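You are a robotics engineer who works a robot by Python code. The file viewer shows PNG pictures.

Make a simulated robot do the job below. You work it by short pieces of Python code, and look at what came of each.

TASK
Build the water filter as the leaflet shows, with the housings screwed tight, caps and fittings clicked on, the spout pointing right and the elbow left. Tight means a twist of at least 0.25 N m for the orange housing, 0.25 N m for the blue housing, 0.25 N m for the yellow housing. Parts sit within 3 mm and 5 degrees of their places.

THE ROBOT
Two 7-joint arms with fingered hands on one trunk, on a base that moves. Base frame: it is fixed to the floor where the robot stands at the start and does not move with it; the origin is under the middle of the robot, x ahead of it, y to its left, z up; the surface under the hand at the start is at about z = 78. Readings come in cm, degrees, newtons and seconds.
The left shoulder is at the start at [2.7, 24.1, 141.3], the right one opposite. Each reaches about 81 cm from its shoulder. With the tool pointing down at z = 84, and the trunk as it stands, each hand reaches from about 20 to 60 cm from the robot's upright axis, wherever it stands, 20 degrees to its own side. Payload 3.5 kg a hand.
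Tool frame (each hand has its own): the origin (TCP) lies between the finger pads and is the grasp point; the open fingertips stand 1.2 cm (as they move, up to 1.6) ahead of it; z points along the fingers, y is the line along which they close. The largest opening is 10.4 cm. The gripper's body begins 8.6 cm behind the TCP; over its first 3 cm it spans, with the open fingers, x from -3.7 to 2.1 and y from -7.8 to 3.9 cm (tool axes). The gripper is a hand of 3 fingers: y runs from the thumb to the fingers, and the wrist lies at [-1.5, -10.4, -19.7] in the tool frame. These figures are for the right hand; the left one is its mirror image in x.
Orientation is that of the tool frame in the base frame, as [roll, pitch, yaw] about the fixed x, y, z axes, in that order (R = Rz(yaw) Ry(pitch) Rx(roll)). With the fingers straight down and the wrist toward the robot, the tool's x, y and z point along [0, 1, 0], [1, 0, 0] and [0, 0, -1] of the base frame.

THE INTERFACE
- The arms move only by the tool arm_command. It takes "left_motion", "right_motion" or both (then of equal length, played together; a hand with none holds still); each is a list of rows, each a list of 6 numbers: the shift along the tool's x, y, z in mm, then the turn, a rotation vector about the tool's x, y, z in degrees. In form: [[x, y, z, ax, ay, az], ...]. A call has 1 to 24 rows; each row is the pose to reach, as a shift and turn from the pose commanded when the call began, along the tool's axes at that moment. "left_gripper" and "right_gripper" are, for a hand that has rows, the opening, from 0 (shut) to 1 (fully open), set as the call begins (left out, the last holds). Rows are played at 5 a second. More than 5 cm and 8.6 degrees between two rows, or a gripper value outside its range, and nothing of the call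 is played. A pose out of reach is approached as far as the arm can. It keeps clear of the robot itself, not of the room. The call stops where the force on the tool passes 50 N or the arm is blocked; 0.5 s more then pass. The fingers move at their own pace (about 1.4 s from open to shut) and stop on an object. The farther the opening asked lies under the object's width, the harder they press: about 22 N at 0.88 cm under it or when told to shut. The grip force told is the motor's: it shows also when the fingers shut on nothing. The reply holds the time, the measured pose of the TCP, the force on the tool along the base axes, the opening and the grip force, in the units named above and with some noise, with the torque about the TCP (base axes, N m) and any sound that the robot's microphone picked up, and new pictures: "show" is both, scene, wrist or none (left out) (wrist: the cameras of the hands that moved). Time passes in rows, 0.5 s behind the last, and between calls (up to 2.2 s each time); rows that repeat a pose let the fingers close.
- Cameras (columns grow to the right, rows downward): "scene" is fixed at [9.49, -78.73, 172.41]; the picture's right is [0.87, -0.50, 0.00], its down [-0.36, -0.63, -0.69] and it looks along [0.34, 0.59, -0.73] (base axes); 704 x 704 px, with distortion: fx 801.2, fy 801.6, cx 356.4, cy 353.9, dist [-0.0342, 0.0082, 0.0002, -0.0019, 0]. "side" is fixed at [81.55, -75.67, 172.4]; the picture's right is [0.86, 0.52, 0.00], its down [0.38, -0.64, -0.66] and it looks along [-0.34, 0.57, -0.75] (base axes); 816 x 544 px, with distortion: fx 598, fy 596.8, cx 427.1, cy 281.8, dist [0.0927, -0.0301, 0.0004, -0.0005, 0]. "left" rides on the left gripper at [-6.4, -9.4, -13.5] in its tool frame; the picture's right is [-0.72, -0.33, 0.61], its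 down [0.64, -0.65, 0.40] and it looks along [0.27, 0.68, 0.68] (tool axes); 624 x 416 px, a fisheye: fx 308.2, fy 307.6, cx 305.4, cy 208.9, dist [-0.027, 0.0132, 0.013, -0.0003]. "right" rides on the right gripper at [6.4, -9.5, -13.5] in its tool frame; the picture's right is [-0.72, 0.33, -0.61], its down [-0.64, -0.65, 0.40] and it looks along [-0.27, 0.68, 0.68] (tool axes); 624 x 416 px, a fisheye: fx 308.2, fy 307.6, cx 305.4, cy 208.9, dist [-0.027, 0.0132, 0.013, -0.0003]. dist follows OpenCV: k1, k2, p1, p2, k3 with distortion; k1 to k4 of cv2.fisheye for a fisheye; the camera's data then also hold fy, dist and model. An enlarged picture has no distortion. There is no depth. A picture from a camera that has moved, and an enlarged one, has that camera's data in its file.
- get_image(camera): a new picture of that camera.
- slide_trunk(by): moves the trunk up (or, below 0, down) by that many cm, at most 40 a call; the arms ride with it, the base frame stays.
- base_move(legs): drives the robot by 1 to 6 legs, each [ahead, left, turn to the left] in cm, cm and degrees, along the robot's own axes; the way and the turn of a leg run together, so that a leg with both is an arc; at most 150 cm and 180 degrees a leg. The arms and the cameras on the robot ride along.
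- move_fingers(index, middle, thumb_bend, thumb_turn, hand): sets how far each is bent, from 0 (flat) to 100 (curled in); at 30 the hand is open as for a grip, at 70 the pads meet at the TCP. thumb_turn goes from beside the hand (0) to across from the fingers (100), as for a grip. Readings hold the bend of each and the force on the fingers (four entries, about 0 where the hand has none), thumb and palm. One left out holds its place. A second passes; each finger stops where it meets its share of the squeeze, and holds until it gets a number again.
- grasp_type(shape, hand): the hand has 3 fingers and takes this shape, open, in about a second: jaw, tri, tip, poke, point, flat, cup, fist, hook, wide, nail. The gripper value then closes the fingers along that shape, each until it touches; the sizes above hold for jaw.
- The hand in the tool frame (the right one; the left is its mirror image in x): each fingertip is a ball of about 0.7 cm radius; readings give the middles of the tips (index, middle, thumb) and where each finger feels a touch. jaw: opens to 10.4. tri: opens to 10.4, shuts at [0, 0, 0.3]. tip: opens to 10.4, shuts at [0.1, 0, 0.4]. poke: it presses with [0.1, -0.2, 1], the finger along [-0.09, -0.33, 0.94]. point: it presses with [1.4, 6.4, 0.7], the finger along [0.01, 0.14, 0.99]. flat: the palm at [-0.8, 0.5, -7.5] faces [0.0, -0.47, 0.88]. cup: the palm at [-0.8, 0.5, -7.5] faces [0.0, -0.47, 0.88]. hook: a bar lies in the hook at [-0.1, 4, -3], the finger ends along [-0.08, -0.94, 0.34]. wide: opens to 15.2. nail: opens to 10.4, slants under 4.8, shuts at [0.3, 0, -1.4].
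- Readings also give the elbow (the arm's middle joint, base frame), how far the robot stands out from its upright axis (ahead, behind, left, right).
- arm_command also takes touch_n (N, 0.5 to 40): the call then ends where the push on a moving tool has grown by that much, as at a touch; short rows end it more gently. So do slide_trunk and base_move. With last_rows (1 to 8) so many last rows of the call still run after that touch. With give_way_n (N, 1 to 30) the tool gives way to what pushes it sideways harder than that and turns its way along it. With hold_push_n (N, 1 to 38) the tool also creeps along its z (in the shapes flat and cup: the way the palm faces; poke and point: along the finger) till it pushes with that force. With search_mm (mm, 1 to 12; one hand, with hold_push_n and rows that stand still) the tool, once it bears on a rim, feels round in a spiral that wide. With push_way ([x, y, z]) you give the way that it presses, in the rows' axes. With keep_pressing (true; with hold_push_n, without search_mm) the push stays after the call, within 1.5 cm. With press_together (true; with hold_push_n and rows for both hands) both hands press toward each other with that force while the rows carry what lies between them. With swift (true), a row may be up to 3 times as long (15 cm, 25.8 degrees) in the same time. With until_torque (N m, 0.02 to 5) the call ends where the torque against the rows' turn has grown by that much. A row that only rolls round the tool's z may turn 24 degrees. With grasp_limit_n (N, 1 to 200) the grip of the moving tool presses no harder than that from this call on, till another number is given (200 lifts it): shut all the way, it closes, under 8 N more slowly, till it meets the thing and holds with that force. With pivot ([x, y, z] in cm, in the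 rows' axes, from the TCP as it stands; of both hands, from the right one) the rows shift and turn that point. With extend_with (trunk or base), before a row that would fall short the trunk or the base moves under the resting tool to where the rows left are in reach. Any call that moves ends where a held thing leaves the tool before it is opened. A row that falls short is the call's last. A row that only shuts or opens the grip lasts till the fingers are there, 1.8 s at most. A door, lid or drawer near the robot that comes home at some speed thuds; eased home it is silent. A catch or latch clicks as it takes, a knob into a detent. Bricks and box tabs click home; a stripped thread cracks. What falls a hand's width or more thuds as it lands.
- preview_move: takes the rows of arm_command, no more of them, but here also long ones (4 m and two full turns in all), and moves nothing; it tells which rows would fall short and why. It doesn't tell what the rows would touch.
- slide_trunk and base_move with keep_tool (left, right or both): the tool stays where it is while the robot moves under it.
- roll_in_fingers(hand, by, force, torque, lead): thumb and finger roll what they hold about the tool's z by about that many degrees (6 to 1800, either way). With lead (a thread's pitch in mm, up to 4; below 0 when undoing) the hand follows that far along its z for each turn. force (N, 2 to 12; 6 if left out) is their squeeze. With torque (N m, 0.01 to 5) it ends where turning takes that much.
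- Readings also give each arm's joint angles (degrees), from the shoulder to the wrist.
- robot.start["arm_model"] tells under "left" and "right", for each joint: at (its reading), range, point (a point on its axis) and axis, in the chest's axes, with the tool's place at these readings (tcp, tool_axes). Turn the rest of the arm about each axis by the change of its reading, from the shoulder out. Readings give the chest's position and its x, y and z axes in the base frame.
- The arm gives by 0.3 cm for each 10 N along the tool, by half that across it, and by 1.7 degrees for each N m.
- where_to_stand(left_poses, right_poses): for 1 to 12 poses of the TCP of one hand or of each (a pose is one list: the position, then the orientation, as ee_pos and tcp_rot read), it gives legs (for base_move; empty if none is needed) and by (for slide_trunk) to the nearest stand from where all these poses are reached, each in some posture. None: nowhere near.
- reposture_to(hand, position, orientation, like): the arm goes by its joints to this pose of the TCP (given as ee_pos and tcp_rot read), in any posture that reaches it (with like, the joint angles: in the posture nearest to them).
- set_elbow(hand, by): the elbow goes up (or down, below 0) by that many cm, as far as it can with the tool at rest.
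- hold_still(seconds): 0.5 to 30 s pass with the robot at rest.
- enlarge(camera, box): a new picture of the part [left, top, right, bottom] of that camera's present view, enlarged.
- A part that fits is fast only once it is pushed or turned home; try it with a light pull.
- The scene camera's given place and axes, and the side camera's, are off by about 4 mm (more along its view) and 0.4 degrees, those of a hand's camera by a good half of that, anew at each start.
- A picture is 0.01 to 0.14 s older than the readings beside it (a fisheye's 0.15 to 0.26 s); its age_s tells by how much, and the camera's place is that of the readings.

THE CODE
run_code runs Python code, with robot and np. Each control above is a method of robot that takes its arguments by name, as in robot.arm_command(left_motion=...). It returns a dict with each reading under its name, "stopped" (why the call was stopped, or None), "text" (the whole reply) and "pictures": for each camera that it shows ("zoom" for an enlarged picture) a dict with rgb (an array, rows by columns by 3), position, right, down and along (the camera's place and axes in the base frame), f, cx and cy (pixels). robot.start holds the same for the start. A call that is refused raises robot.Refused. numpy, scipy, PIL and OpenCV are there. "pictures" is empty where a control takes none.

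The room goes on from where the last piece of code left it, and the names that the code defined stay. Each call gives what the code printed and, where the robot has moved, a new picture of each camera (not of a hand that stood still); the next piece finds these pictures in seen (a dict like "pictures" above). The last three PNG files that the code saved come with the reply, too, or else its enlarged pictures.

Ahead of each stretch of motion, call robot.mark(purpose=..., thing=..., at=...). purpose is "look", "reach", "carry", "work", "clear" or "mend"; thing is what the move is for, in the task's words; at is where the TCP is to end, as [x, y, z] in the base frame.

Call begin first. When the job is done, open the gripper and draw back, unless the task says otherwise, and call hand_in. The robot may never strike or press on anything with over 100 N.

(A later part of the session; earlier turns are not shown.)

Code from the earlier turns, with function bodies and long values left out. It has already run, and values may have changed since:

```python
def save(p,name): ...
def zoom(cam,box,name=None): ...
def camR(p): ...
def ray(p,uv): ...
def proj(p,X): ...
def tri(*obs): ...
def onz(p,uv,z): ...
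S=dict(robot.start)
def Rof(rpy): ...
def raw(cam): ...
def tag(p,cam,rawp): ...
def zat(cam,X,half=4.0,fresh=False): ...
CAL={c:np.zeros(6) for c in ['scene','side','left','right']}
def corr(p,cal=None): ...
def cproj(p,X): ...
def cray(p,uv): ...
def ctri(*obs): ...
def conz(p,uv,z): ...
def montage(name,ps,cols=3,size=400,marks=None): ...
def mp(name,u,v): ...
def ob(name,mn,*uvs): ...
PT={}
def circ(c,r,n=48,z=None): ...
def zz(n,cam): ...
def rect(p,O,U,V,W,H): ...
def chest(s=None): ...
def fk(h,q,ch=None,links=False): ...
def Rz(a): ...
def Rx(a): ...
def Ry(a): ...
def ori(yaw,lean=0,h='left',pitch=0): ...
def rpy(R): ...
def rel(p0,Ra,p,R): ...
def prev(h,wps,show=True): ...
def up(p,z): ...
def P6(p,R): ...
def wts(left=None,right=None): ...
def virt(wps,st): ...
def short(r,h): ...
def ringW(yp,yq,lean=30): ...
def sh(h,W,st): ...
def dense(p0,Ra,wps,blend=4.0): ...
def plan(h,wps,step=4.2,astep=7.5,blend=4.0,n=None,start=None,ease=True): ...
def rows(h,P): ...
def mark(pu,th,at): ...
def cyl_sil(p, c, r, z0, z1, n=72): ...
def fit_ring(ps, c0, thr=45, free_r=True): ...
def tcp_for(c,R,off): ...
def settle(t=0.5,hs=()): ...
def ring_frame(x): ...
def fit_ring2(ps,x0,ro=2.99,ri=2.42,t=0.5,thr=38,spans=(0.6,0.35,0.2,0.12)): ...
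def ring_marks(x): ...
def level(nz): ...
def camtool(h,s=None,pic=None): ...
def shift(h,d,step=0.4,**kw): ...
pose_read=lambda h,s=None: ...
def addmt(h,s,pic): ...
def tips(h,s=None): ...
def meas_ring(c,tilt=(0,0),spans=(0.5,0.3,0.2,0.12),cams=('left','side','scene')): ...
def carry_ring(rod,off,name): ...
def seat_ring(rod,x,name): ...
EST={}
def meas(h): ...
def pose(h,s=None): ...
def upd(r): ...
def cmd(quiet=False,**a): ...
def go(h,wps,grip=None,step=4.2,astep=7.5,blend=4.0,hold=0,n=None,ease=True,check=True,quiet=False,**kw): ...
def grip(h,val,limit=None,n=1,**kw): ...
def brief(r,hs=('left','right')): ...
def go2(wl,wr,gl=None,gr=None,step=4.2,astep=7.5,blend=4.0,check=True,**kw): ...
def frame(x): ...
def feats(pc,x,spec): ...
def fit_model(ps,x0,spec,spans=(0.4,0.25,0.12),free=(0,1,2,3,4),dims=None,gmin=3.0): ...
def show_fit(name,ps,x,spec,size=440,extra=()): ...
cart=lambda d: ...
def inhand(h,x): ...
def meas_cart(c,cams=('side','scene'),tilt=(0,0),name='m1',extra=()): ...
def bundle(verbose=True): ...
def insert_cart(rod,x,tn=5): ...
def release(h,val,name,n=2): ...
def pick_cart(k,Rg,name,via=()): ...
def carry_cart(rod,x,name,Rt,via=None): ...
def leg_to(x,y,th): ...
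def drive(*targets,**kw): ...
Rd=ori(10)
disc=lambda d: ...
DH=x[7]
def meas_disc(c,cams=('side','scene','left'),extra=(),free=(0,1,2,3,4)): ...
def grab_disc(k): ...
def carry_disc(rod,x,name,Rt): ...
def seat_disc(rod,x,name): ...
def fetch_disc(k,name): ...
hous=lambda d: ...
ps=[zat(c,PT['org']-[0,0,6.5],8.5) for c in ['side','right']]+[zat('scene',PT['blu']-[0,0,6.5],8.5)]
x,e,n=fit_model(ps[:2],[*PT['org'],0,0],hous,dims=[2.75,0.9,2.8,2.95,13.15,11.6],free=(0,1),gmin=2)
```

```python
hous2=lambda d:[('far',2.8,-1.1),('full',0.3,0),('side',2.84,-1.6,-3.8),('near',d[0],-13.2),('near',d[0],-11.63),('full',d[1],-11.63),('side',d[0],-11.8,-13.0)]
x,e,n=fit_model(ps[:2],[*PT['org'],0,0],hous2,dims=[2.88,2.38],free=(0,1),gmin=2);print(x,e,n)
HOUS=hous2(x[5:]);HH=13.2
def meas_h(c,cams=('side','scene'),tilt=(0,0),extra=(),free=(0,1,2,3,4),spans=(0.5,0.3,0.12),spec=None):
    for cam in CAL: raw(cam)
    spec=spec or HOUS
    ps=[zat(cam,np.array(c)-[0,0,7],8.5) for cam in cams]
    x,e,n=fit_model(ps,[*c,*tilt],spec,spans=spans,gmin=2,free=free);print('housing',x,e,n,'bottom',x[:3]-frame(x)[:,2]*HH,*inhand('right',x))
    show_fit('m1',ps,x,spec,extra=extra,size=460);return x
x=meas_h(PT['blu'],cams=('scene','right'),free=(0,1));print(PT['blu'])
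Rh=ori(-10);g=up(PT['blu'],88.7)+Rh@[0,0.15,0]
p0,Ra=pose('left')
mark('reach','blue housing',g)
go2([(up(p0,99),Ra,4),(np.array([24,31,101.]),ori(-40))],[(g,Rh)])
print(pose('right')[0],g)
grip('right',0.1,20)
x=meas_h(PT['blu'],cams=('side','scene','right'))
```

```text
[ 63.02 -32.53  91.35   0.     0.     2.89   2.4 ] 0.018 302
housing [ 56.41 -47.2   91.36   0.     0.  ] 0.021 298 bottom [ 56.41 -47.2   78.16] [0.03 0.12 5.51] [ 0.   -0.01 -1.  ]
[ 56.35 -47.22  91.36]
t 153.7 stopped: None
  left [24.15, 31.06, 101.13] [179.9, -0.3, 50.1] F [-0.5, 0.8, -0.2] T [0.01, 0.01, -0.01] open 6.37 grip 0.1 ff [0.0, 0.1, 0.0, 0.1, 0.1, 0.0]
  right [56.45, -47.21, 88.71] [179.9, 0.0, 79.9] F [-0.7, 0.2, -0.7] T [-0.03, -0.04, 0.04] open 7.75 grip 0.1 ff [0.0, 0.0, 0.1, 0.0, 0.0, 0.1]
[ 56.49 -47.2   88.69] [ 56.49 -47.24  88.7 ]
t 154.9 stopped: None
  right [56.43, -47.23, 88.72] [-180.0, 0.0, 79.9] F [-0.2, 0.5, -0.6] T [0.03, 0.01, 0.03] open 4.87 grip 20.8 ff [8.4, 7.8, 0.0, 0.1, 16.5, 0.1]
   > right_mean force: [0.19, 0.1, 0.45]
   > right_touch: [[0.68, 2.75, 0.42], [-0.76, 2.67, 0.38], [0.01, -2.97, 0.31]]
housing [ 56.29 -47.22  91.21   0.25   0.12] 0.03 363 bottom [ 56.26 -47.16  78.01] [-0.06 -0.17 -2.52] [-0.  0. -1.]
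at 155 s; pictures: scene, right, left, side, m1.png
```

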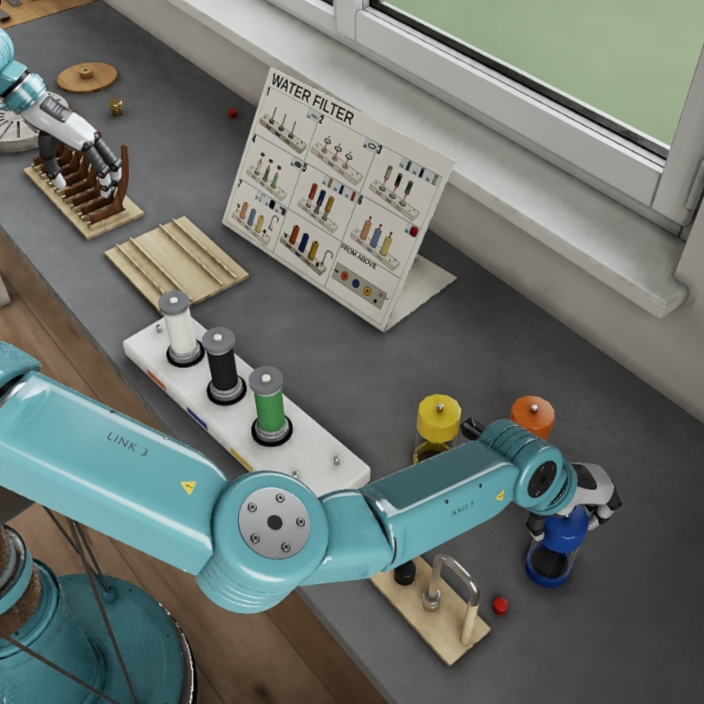

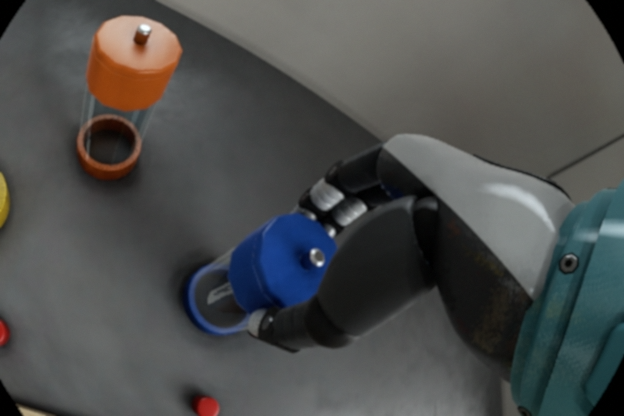

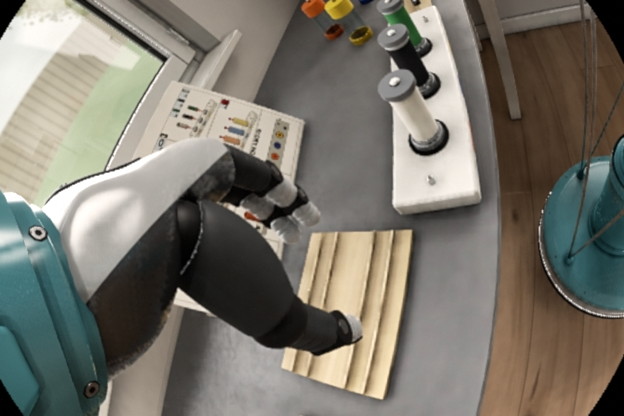

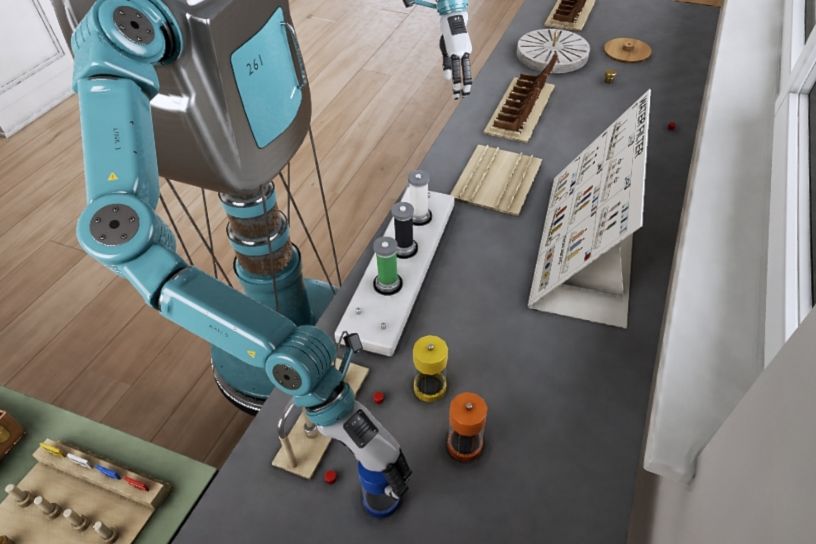

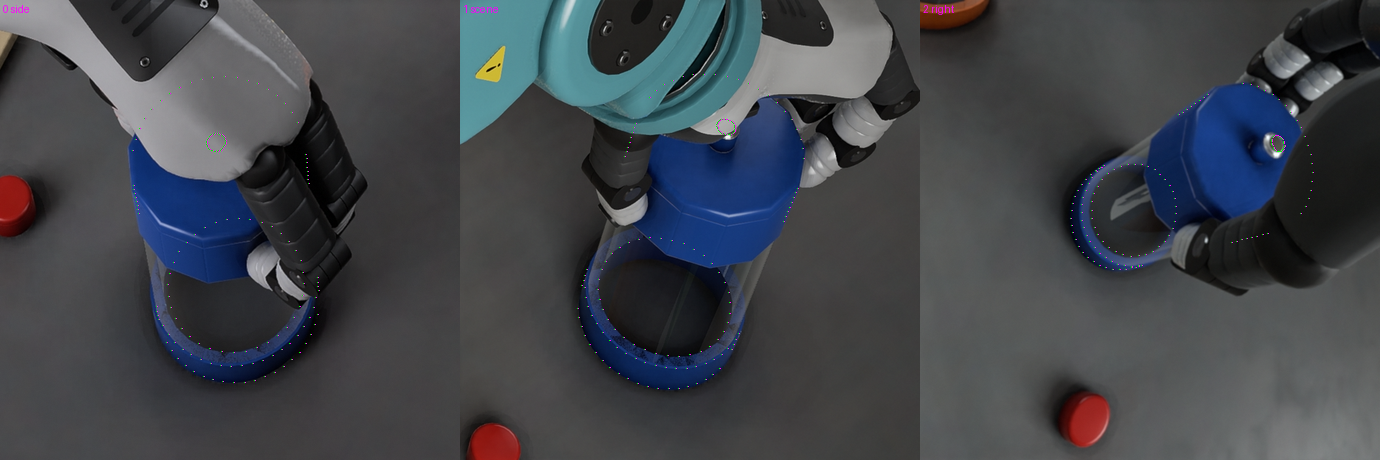

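```python
x[2]=91.36;x[3:5]=0
for k in ['rod1','rod2','rod3']:
    xd=meas_disc(up(PT[k],92.98),cams=('side','scene'),free=(0,1,2));PT['d_'+k]=xd[:3].copy();print(k,PT[k])
def carry_h(rod,x,name,yaw,via,cams=('side','scene','left','right')):
    offc,nzc=inhand('right',x);bot=offc-nzc*HH
    p0,Ra=pose('right');Rt=ori(yaw);Rt=level(Rt@nzc)@Rt
    t=tcp_for(up(PT['d_'+rod],93.9),Rt,bot);d=t-p0;d[2]=0;d/=np.linalg.norm(d)
    mark('carry',name,tcp_for(up(PT[rod],82.6),Rt,bot))
    go('right',via+[(t-d*2.5+[0,0,2.5],Rz(-3)@Rt,2.5),(t,Rt)],hold=1,astep=8.3,step=4.6)
    p,R=pose('right');print('predicted bottom',p+R@bot,S['right_elbow'],S['right_joint angles'])
    x=meas_h(p+R@offc,cams=cams,extra=[circ(PT['d_'+rod],2.25)]);print(PT['d_'+rod])
    return x
p0,Ra=pose('right')
x=carry_h('rod2',x,'blue housing over the black cartridge',130,[(p0+[0,0,3],Ra,1.5),(up(p0,108)+[-2,3,0],ori(35),8)])
```

```text
disc [28.68  8.52 92.99  0.    0.  ] 0.016 191 [-14.44  17.97   8.11] [ 0.  0. -1.]
rod1 [28.69  8.46 93.37]
disc [31.33 -1.8  92.98  0.    0.  ] 0.01 177 [-20.65  26.62   8.1 ] [ 0.  0. -1.]
rod2 [31.33 -1.76 93.38]
disc [ 33.91 -11.84  93.01   0.     0.  ] 0.01 194 [-26.7   35.04   8.06] [ 0.  0. -1.]
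rod3 [ 33.9  -11.87  93.4 ]
t 159.6 stopped: None
  right [31.04, -1.86, 104.51] [179.8, -0.3, -139.8] F [0.3, 0.8, -1.1] T [0.01, -0.02, 0.03] open 4.63 grip 20.3 ff [9.8, 9.4, 0.0, 0.0, 18.9, 0.1]
   > right_touch: [[0.76, 2.62, 0.33], [-0.84, 2.55, 0.35], [-0.02, -2.88, 0.31]]
predicted bottom [31.16 -2.   93.9 ] [27.27, -32.68, 115.51] [63.0, 29.9, -54.1, 97.5, 96.3, -90.4, -55.2]
housing [ 30.96  -2.25 107.16   1.52  -0.57] 0.027 506 bottom [31.09 -1.9  93.97] [ 0.31 -0.21 -2.73] [ 0.03 -0.01 -1.  ]
[31.33 -1.8  92.98]
at 160 s; pictures: scene, right, side, m1.png
```

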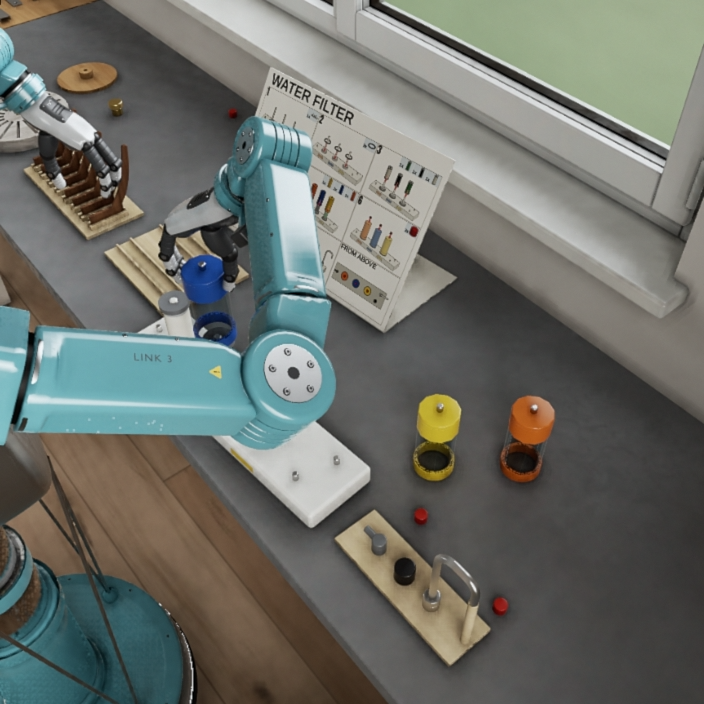

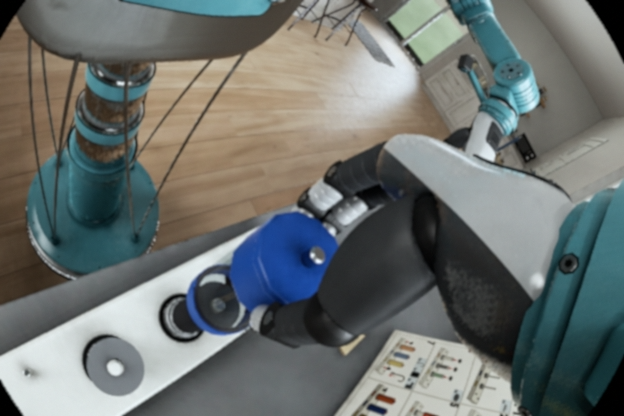

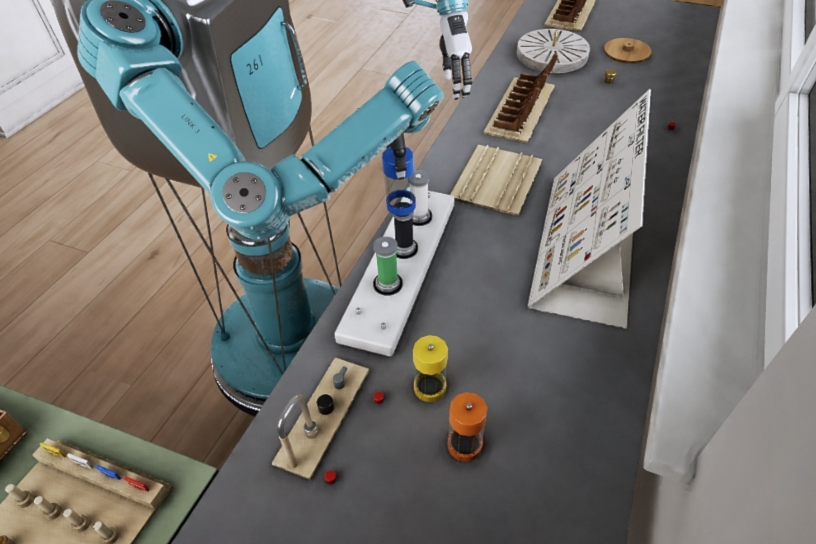

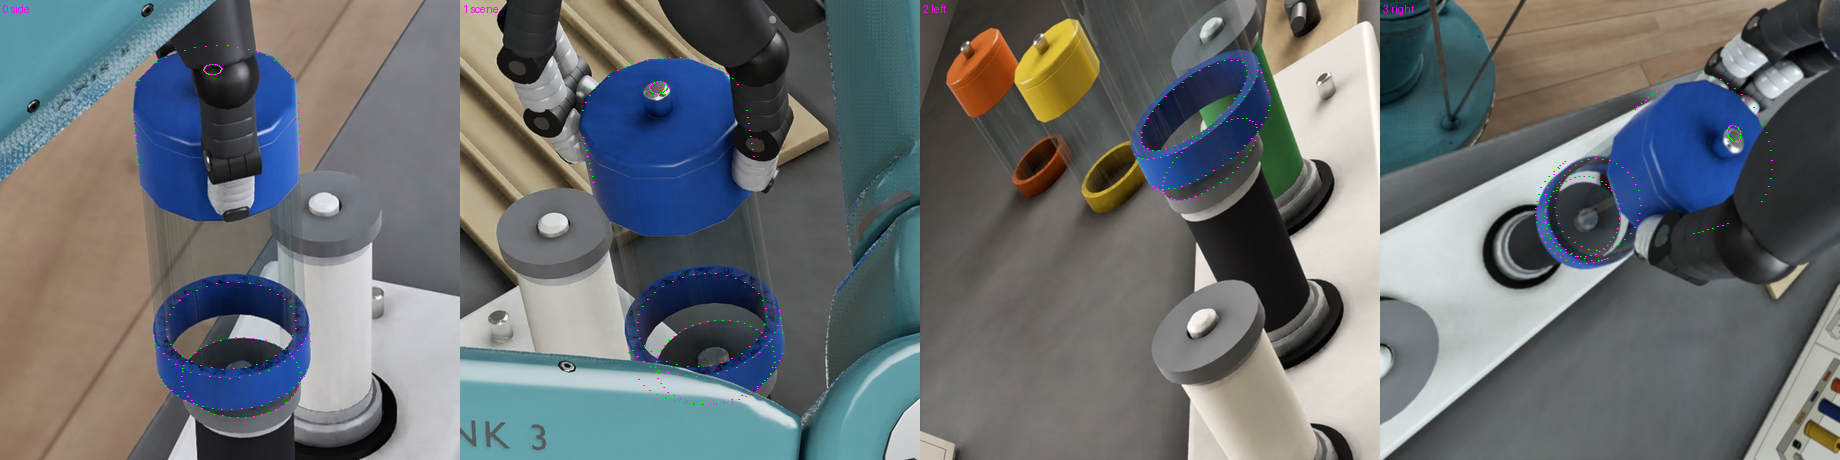

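```python
x=meas_h(x[:3],tilt=x[3:5],cams=('side','scene'),spans=(0.25,0.12))
def align_h(rod,x,z,cams=('side','scene')):
    offc,nzc=inhand('right',x);bot=offc-nzc*HH;p,R=pose('right');Rt=level(R@nzc)@R
    go('right',[(tcp_for(up(PT['d_'+rod],z),Rt,bot),Rt)],step=0.3,astep=0.8,hold=2,ease=False)
    p,R=pose('right');print('predicted bottom',p+R@bot)
    x=meas_h(p+R@offc,cams=cams,extra=[circ(PT['d_'+rod],2.25)],spans=(0.3,0.2,0.12));print(PT['d_'+rod]);return x
x=align_h('rod2',x,93.3)
```

```text
housing [ 30.89  -2.19 107.16   1.25  -0.91] 0.021 295 bottom [31.1  -1.9  93.97] [ 0.33 -0.11 -2.73] [ 0.03 -0.   -1.  ]
t 160.7 stopped: None
  right [31.52, -1.51, 103.78] [-179.9, -1.6, -139.7] F [0.3, 0.7, 0.0] T [-0.01, 0.01, -0.03] open 4.63 grip 20.2 ff [10.0, 9.3, 0.0, 0.1, 18.9, 0.0]
   > right_mean force: [0.09, 0.08, -0.84]
   > right_touch: [[0.71, 2.54, 0.43], [-0.85, 2.65, 0.41], [-0.07, -3.05, 0.23]]
predicted bottom [31.37 -1.8  93.33]
housing [ 31.41  -1.82 106.41   0.21  -0.54] 0.017 288 bottom [31.53 -1.77 93.21] [ 0.27 -0.15 -2.6 ] [ 0.04  0.   -1.  ]
[31.33 -1.8  92.98]
at 161 s; pictures: scene, right, side, m1.png
```

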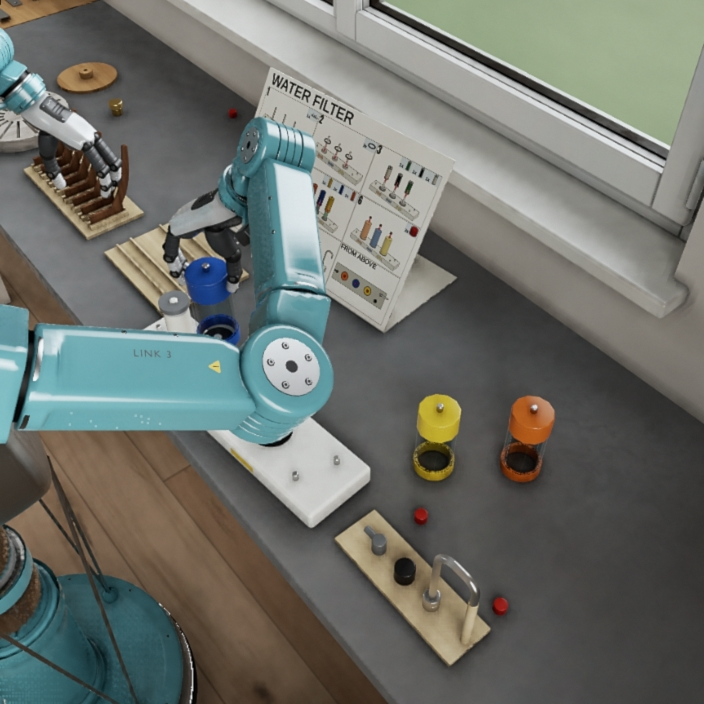

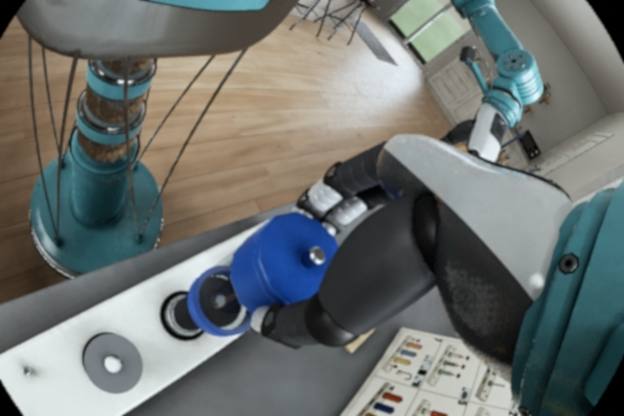

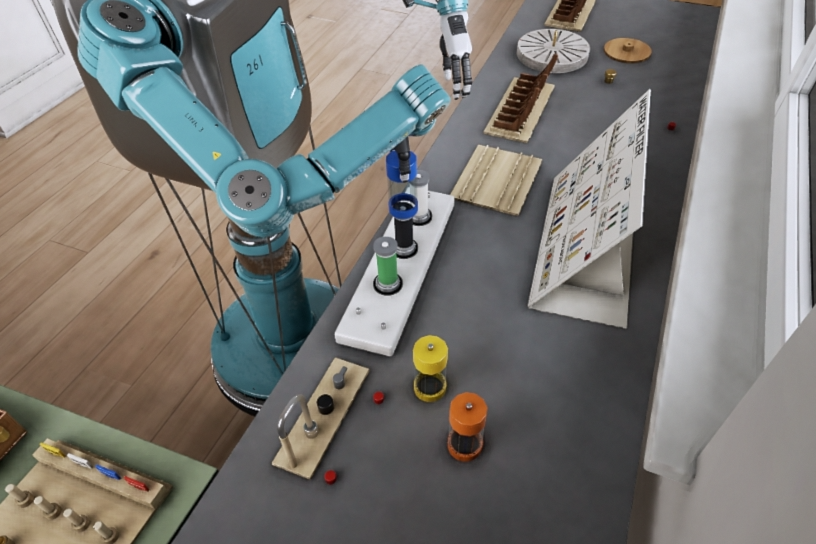

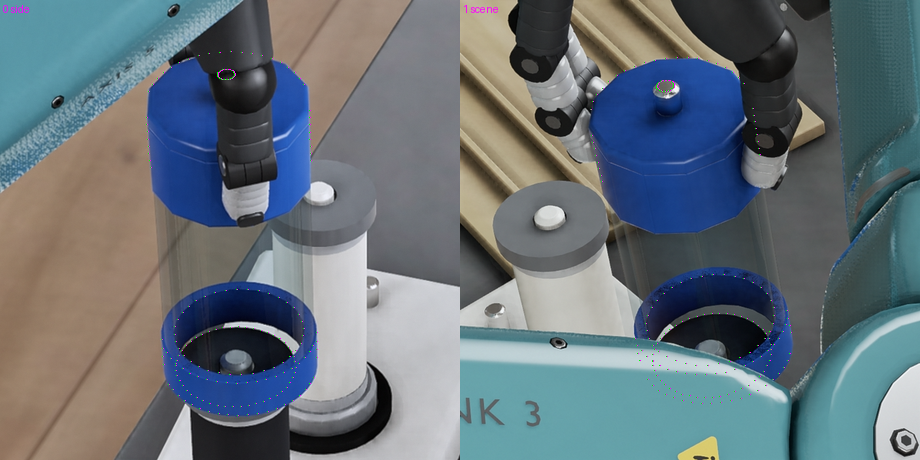

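```python
def lower_h(rod,x,tn=4):
    offc,nzc=inhand('right',x);bot=offc-nzc*HH;p,R=pose('right');zb=(p+R@bot)[2]
    P=[(tcp_for(up(PT['d_'+rod],z),R,bot),R) for z in (zb-0.03,zb-0.1,zb-0.25,92.75,92.35,91.8)]+[(tcp_for(up(PT[rod],z),R,bot),R) for z in np.linspace(91,82.0,14)]
    cmd(right_motion=rows('right',P),touch_n=tn)
    p,R=pose('right');b=p+R@bot;print('bottom',b);return b,p+R@offc
b,c=lower_h('rod2',x)
x=meas_h(c,cams=('side','scene','left'))
```

```text
t 166.5 stopped: stopped in row 20 (right hand): the force on the tool changed by as much as was asked; the commanded pose now lies on the row's line, as far along as the tool got
  right [31.23, -1.36, 93.25] [-179.8, -1.4, -139.9] F [0.7, 0.2, 0.6] T [0.05, 0.01, 0.03] open 4.63 grip 20.5 ff [11.3, 9.4, 0.1, 0.1, 19.9, 0.1]
   > right_touch: [[0.55, 2.58, 0.42], [-0.85, 2.58, 0.44], [-0.09, -3.05, 0.31]]
bottom [31.31 -1.65 82.66]
housing [31.18 -1.58 95.8   0.44  0.39] 0.034 283 bottom [31.09 -1.48 82.6 ] [ 0.16 -0.05 -2.55] [ 0.03 -0.01 -1.  ]
at 166 s; pictures: scene, right, side, m1.png
```

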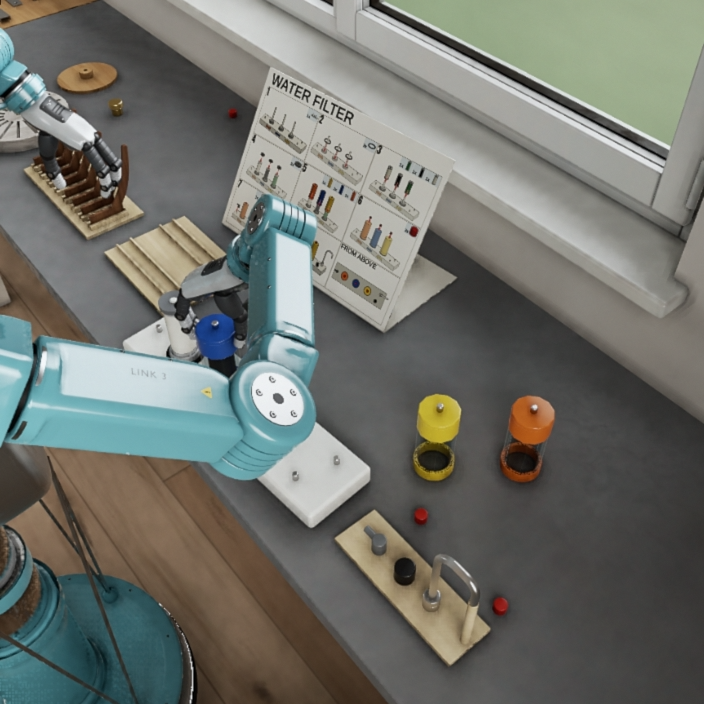

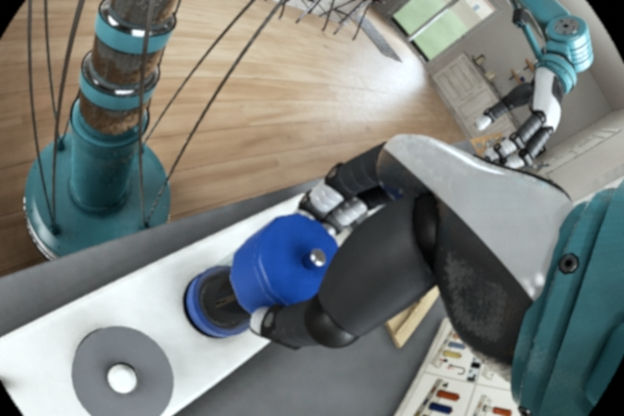

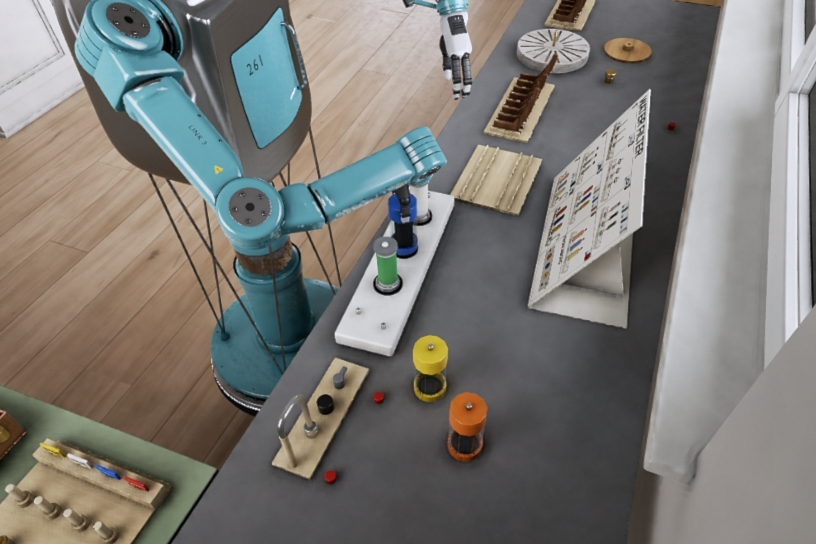

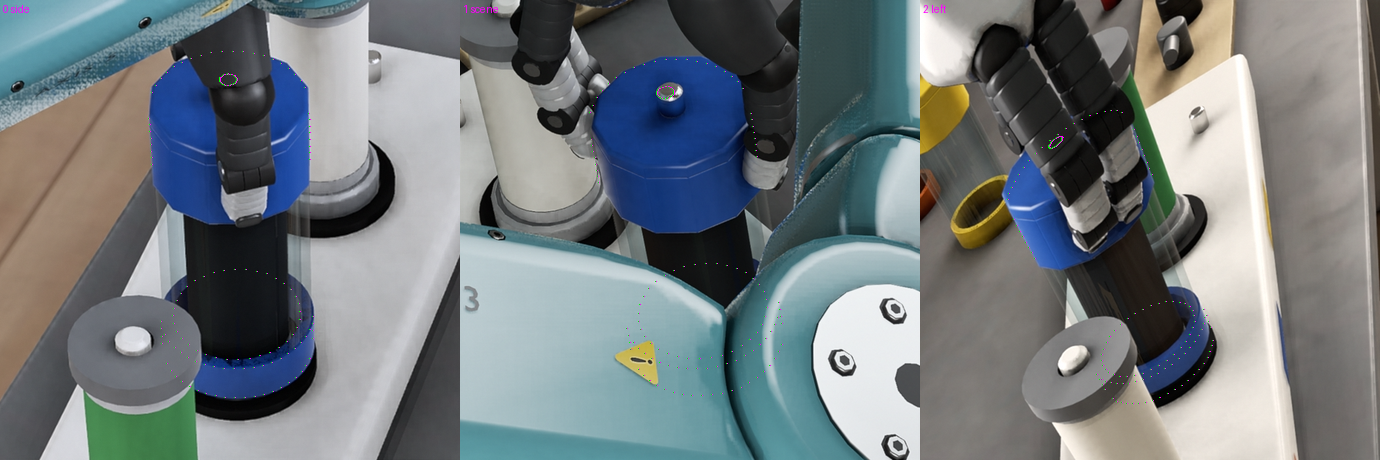

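```python
def yawof(R): return float(np.degrees(np.arctan2(R[1,1],R[0,1])))
def turn_rows(rod,ang,per,dz=0.0,centre=None):
    p,R=pose('right');c=up(PT[rod] if centre is None else centre,p[2]);n=int(np.ceil(abs(ang)/per))
    return rows('right',[(c+Rz(a)@(p-c)+[0,0,dz*a/ang],Rz(a)@R) for a in np.linspace(0,ang,n+1)[1:]])
def screw(rod,ang,per=7,tq=0.15,push=4,dz=0.0):
    rw=turn_rows(rod,-ang,per,dz);t=short(robot.preview_move(right_motion=rw),'right');assert t=='ok',t
    y0=yawof(pose('right')[1]);z0=pose('right')[0][2]
    kw=dict(hold_push_n=push) if push else {}
    r=cmd(right_motion=rw,until_torque=tq,**kw);EST.pop('right',None)
    p,R=pose('right');print('turned',round((y0-yawof(R)+180-ang/2)%360-180+ang/2,1),'yaw',round(yawof(R),1),'dz',round(p[2]-z0,2),'z',round(p[2],2));return r
mark('work','blue housing, screw it tight',pose('right')[0]-[0,0,0.4])
r=screw('rod2',160)
print(r['text'][-600:])
x=meas_h(up(PT['rod2'],95.7),cams=('side','scene','left'),free=(0,1,2))
```

```text
t 171.6 stopped: None
  right [31.49, -1.76, 93.14] [-179.8, -1.5, 60.3] F [0.1, 6.6, 3.2] T [0.0, 0.01, 0.02] open 4.59 grip 20.2 ff [10.6, 8.5, 0.0, 0.0, 20.9, 0.0]
   > right_touch: [[0.88, 2.53, 0.36], [-0.67, 2.55, 0.39], [-0.19, -3.08, 0.3]]
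turned 159.9 yaw -29.7 dz -0.06 z 93.19
 0.0, 0.0, 20.9, 0.0]
right_fingertips: [[0.88, 2.9, 0.39], [-0.81, 2.87, 0.32], [-0.03, -3.47, 0.31]]
right_touch: [[0.88, 2.53, 0.36], [-0.67, 2.55, 0.39], [-0.19, -3.08, 0.3]]
right_joint angles: [20.7, -2.5, -42.8, 109.8, -30.8, -116.4, 71.5]
right_elbow: [9.64, -20.6, 99.75]
right joints allow a turn about the tool's z of: [0.0, -290.0]
trunk travel left (down, up): [-37.8, 37.6]
robot x, y, heading: [-10.33, -4.17, 14.6]
stands out: [47.6, 24.0, 58.8, 30.2]
chest position: [-7.64, -3.31, 128.51]
chest axes: [[0.9645, 0.2538, -0.0735], [-0.2546, 0.9671, -0.0005], [0.0709, 0.0192, 0.9973]]
housing [31.29 -1.73 96.01  0.    0.  ] 0.022 391 bottom [31.29 -1.73 82.81] [-0.01 -0.29 -2.82] [ 0.03 -0.   -1.  ]
at 172 s; pictures: scene, right, side, m1.png
```

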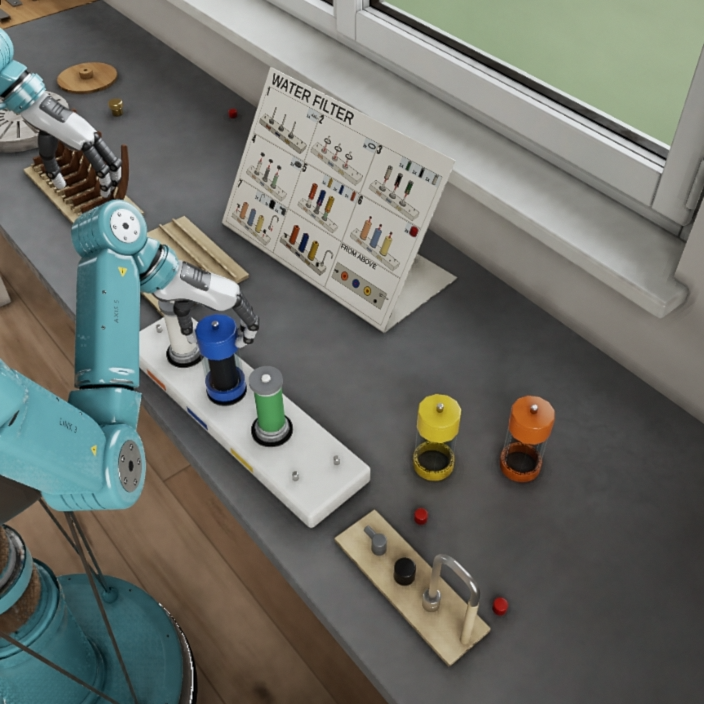

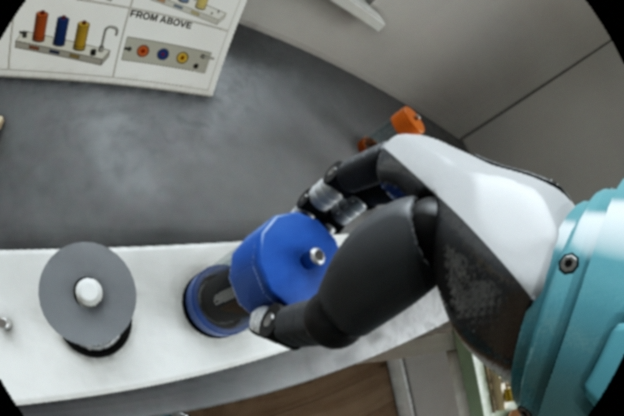

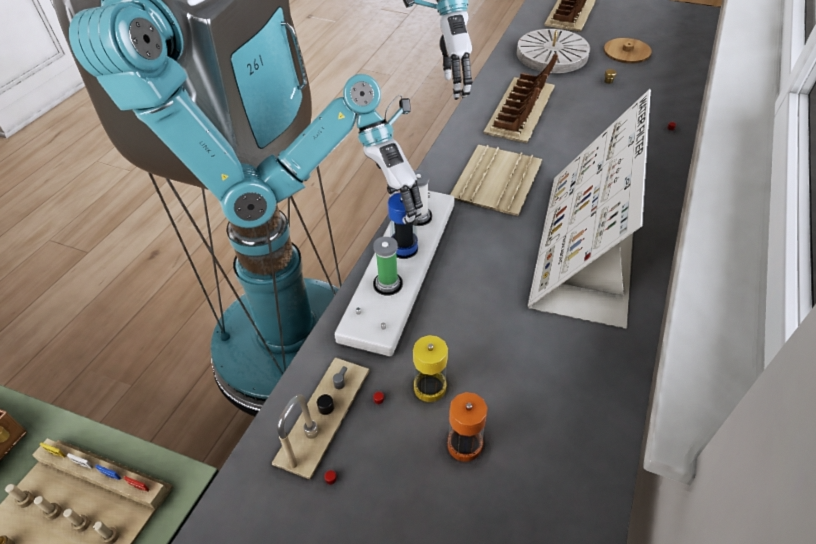

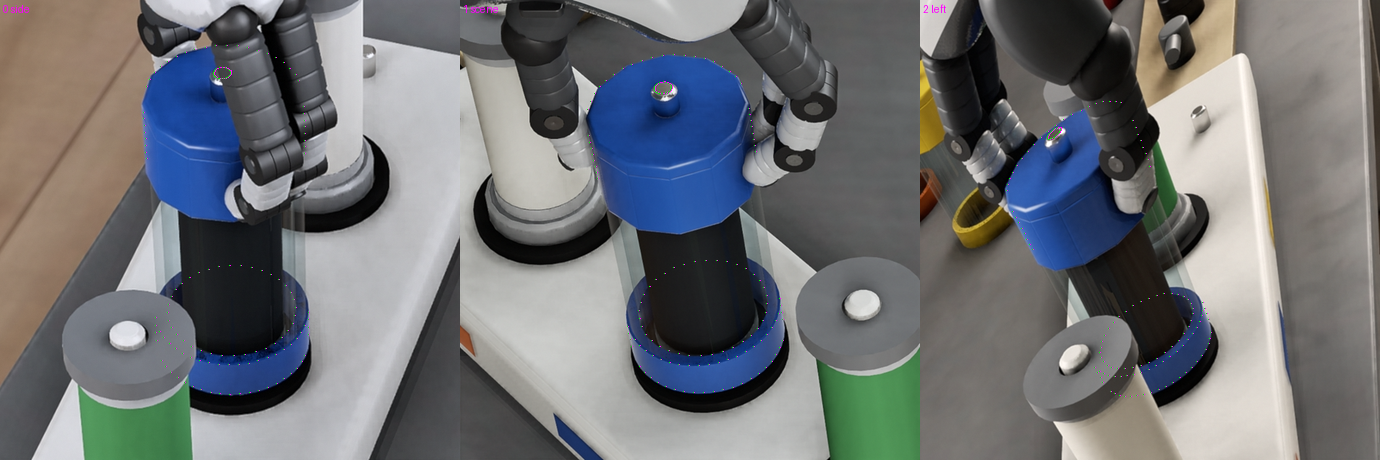

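```python
def regrip(rod,yaw1,z,force=20):
    p,R=pose('right');y0=yawof(R)
    R1=ori(y0);go('right',[(up(PT[rod],z),R1)],grip=0.74,n=3,ease=False,quiet=True,check=False)
    assert S['right_opening']>6.6,S['right_opening']
    p,R=pose('right');ang=(yaw1-yawof(R))%360;n=int(np.ceil(ang/13))+1
    w=np.ones(n);w[0]=.5;w[-1]=.4;u=np.cumsum(w)/w.sum()
    d=R.T@(up(PT[rod],z)+ori(yaw1)@[0,0.18,0]-p)*10
    rw=[[float(v) for v in list(d*t)+[0,0,-ang*t]] for t in u]
    t=short(robot.preview_move(right_motion=rw),'right');assert t=='ok',t
    cmd(right_motion=rw,quiet=True)
    print('before grip',pose('right')[0],rpy(pose('right')[1]),S['right_elbow'])
    grip('right',0.1,force)
regrip('rod2',135,93.3)
r=screw('rod2',155)
x=meas_h(up(PT['rod2'],95.8),cams=('side','scene','left'),free=(0,1,2))
```

```text
before grip [31.26 -1.72 93.32] [-179.98457146153194, 0.1663145333471583, -134.6734517396096] [23.43, -30.5, 108.95]
t 178.0 stopped: None
  right [31.31, -1.66, 93.32] [-179.9, 0.1, -134.9] F [0.1, 0.6, 0.6] T [-0.03, -0.01, -0.01] open 4.87 grip 20.2 ff [8.1, 9.1, 0.0, 0.1, 16.7, 0.0]
   > right_mean force: [-0.58, 0.7, 0.2]
   > right_touch: [[0.85, 2.74, 0.37], [-0.76, 2.7, 0.39], [-0.02, -2.87, 0.35]]
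t 183.0 stopped: None
  right [31.35, -1.65, 93.1] [-179.9, 0.2, 70.3] F [2.7, 1.2, 4.0] T [-0.01, -0.08, -0.04] open 4.64 grip 20.4 ff [11.1, 10.3, 0.0, 0.1, 19.2, 0.1]
   > right_touch: [[0.85, 2.66, 0.37], [-0.68, 2.67, 0.36], [0.19, -2.93, 0.29]]
turned 154.9 yaw -19.7 dz -0.18 z 93.11
housing [31.28 -1.73 95.92  0.    0.  ] 0.024 406 bottom [31.28 -1.73 82.72] [-0.11 -0.07 -2.81] [-0. -0. -1.]
at 183 s; pictures: scene, right, side, m1.png
```

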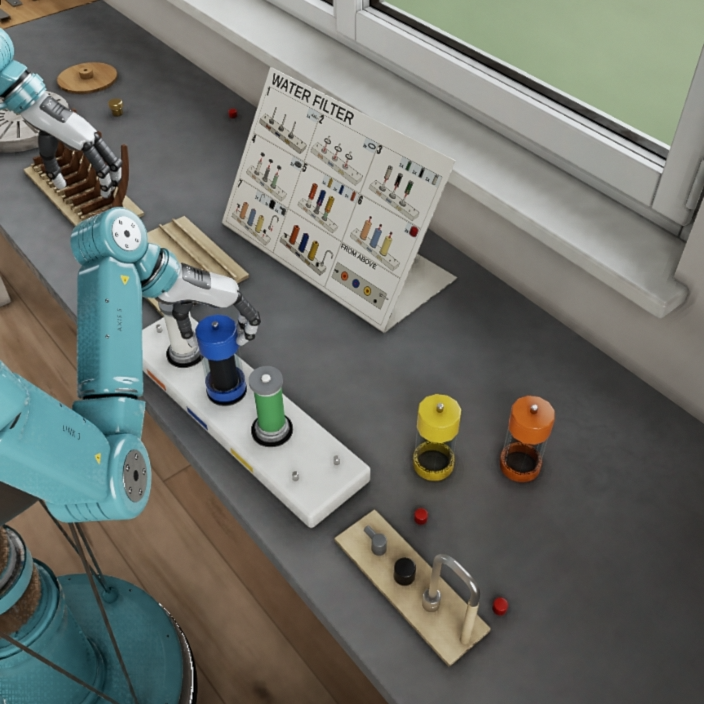

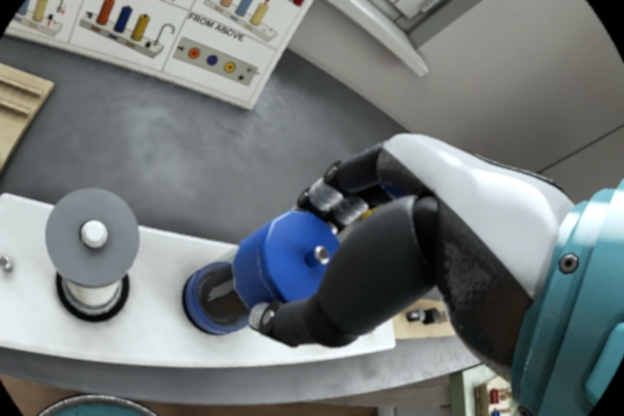

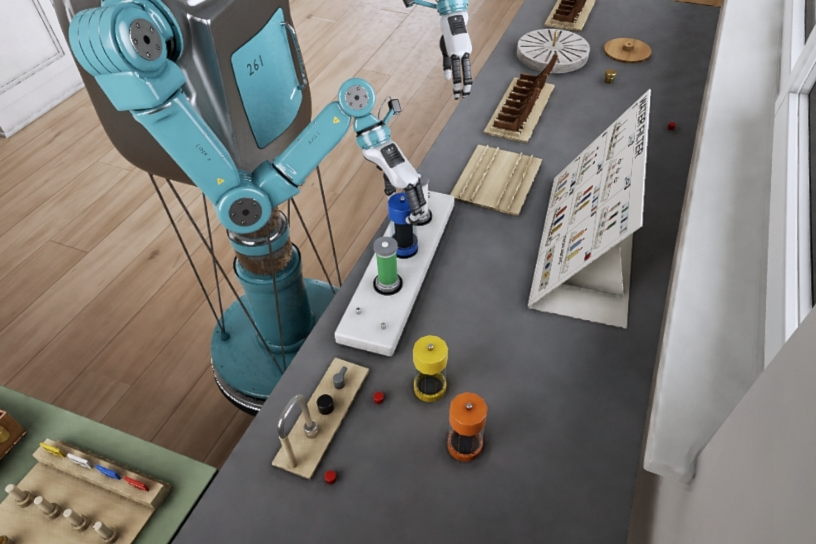

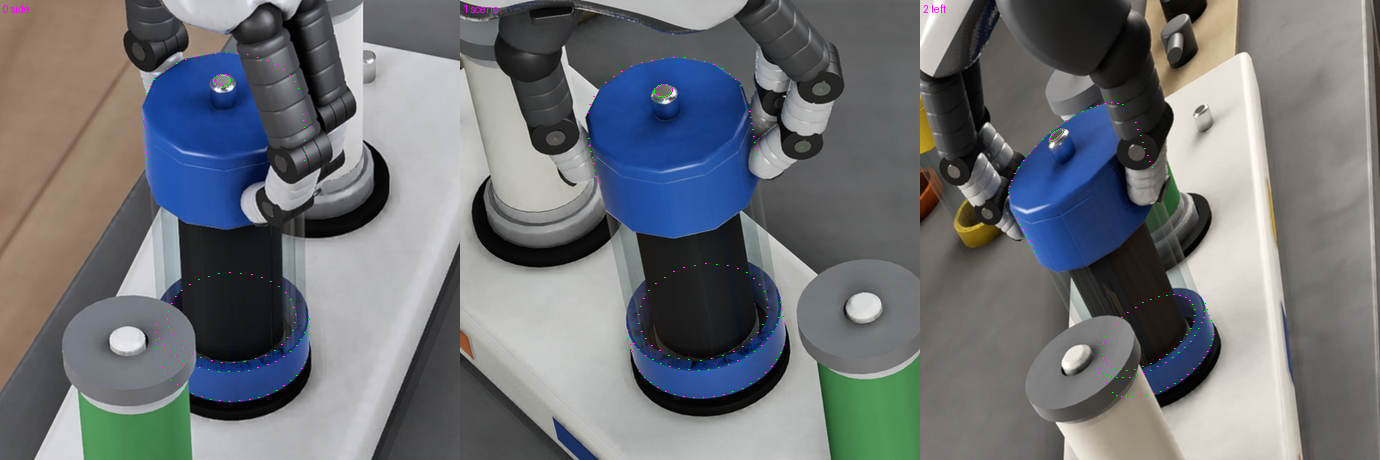

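```python
def strokes(rod,x,nmax,y1=135,ang=155):
    for i in range(nmax):
        regrip(rod,y1,x[2]-2.65)
        r=screw(rod,ang)
        x=meas_h(up(PT[rod],x[2]-0.08),cams=('side','scene','left'),free=(0,1,2))
        if r['stopped'] is not None: break
    return x,r
x,r=strokes('rod2',x,2)
```

```text
before grip [31.13 -1.68 93.15] [179.84275562338246, -0.0029048797430094326, -134.81455251717114] [23.51, -30.55, 109.38]
t 188.8 stopped: None
  right [31.14, -1.67, 93.16] [179.8, -0.1, -134.9] F [-0.2, -0.3, 1.4] T [0.03, -0.02, 0.01] open 4.95 grip 19.5 ff [6.1, 8.3, 0.0, 0.0, 14.6, 0.0]
   > right_mean force: [-0.33, 0.36, -0.18]
   > right_touch: [[0.64, 2.67, 0.4], [-0.9, 2.74, 0.34], [-0.02, -2.9, 0.32]]
t 193.9 stopped: None
  right [31.54, -1.48, 92.98] [179.9, -0.3, 70.3] F [-1.4, 6.3, 5.8] T [-0.01, -0.02, 0.01] open 4.69 grip 19.9 ff [8.5, 10.3, 0.1, 0.1, 20.7, 0.1]
   > right_touch: [[0.64, 2.58, 0.38], [-0.9, 2.56, 0.47], [0.03, -3.0, 0.3]]
turned 154.8 yaw -19.7 dz -0.17 z 92.96
housing [31.29 -1.72 95.83  0.    0.  ] 0.023 402 bottom [31.29 -1.72 82.63] [-0.38 -0.26 -2.87] [ 0.01  0.   -1.  ]
before grip [31.17 -1.6  93.22] [179.998856270697, -0.20608911419555706, -135.10380366900614] [23.69, -30.8, 109.22]
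t 199.6 stopped: None
  right [31.1, -1.56, 93.23] [-179.9, -0.2, -135.3] F [0.1, -1.0, 0.5] T [-0.01, -0.01, 0.04] open 4.62 grip 20.1 ff [9.4, 9.8, 0.1, 0.1, 20.2, 0.1]
   > right_mean force: [-0.26, -0.23, 0.32]
   > right_touch: [[0.82, 2.52, 0.41], [-0.85, 2.58, 0.44], [-0.04, -3.01, 0.26]]
t 204.8 stopped: None
  right [31.59, -1.52, 93.03] [-179.9, -0.5, 69.9] F [2.2, 3.3, 3.5] T [-0.01, -0.01, 0.05] open 4.54 grip 20.2 ff [11.3, 10.4, 0.0, 0.1, 20.3, 0.1]
   > right_touch: [[0.69, 2.5, 0.45], [-0.76, 2.45, 0.29], [-0.02, -2.99, 0.32]]
turned 154.7 yaw -20.0 dz -0.14 z 93.05
housing [31.28 -1.74 95.76  0.    0.  ] 0.021 406 bottom [31.28 -1.74 82.56] [-0.26 -0.21 -2.71] [ 0.01 -0.   -1.  ]
at 205 s; pictures: scene, side, m1.png
```

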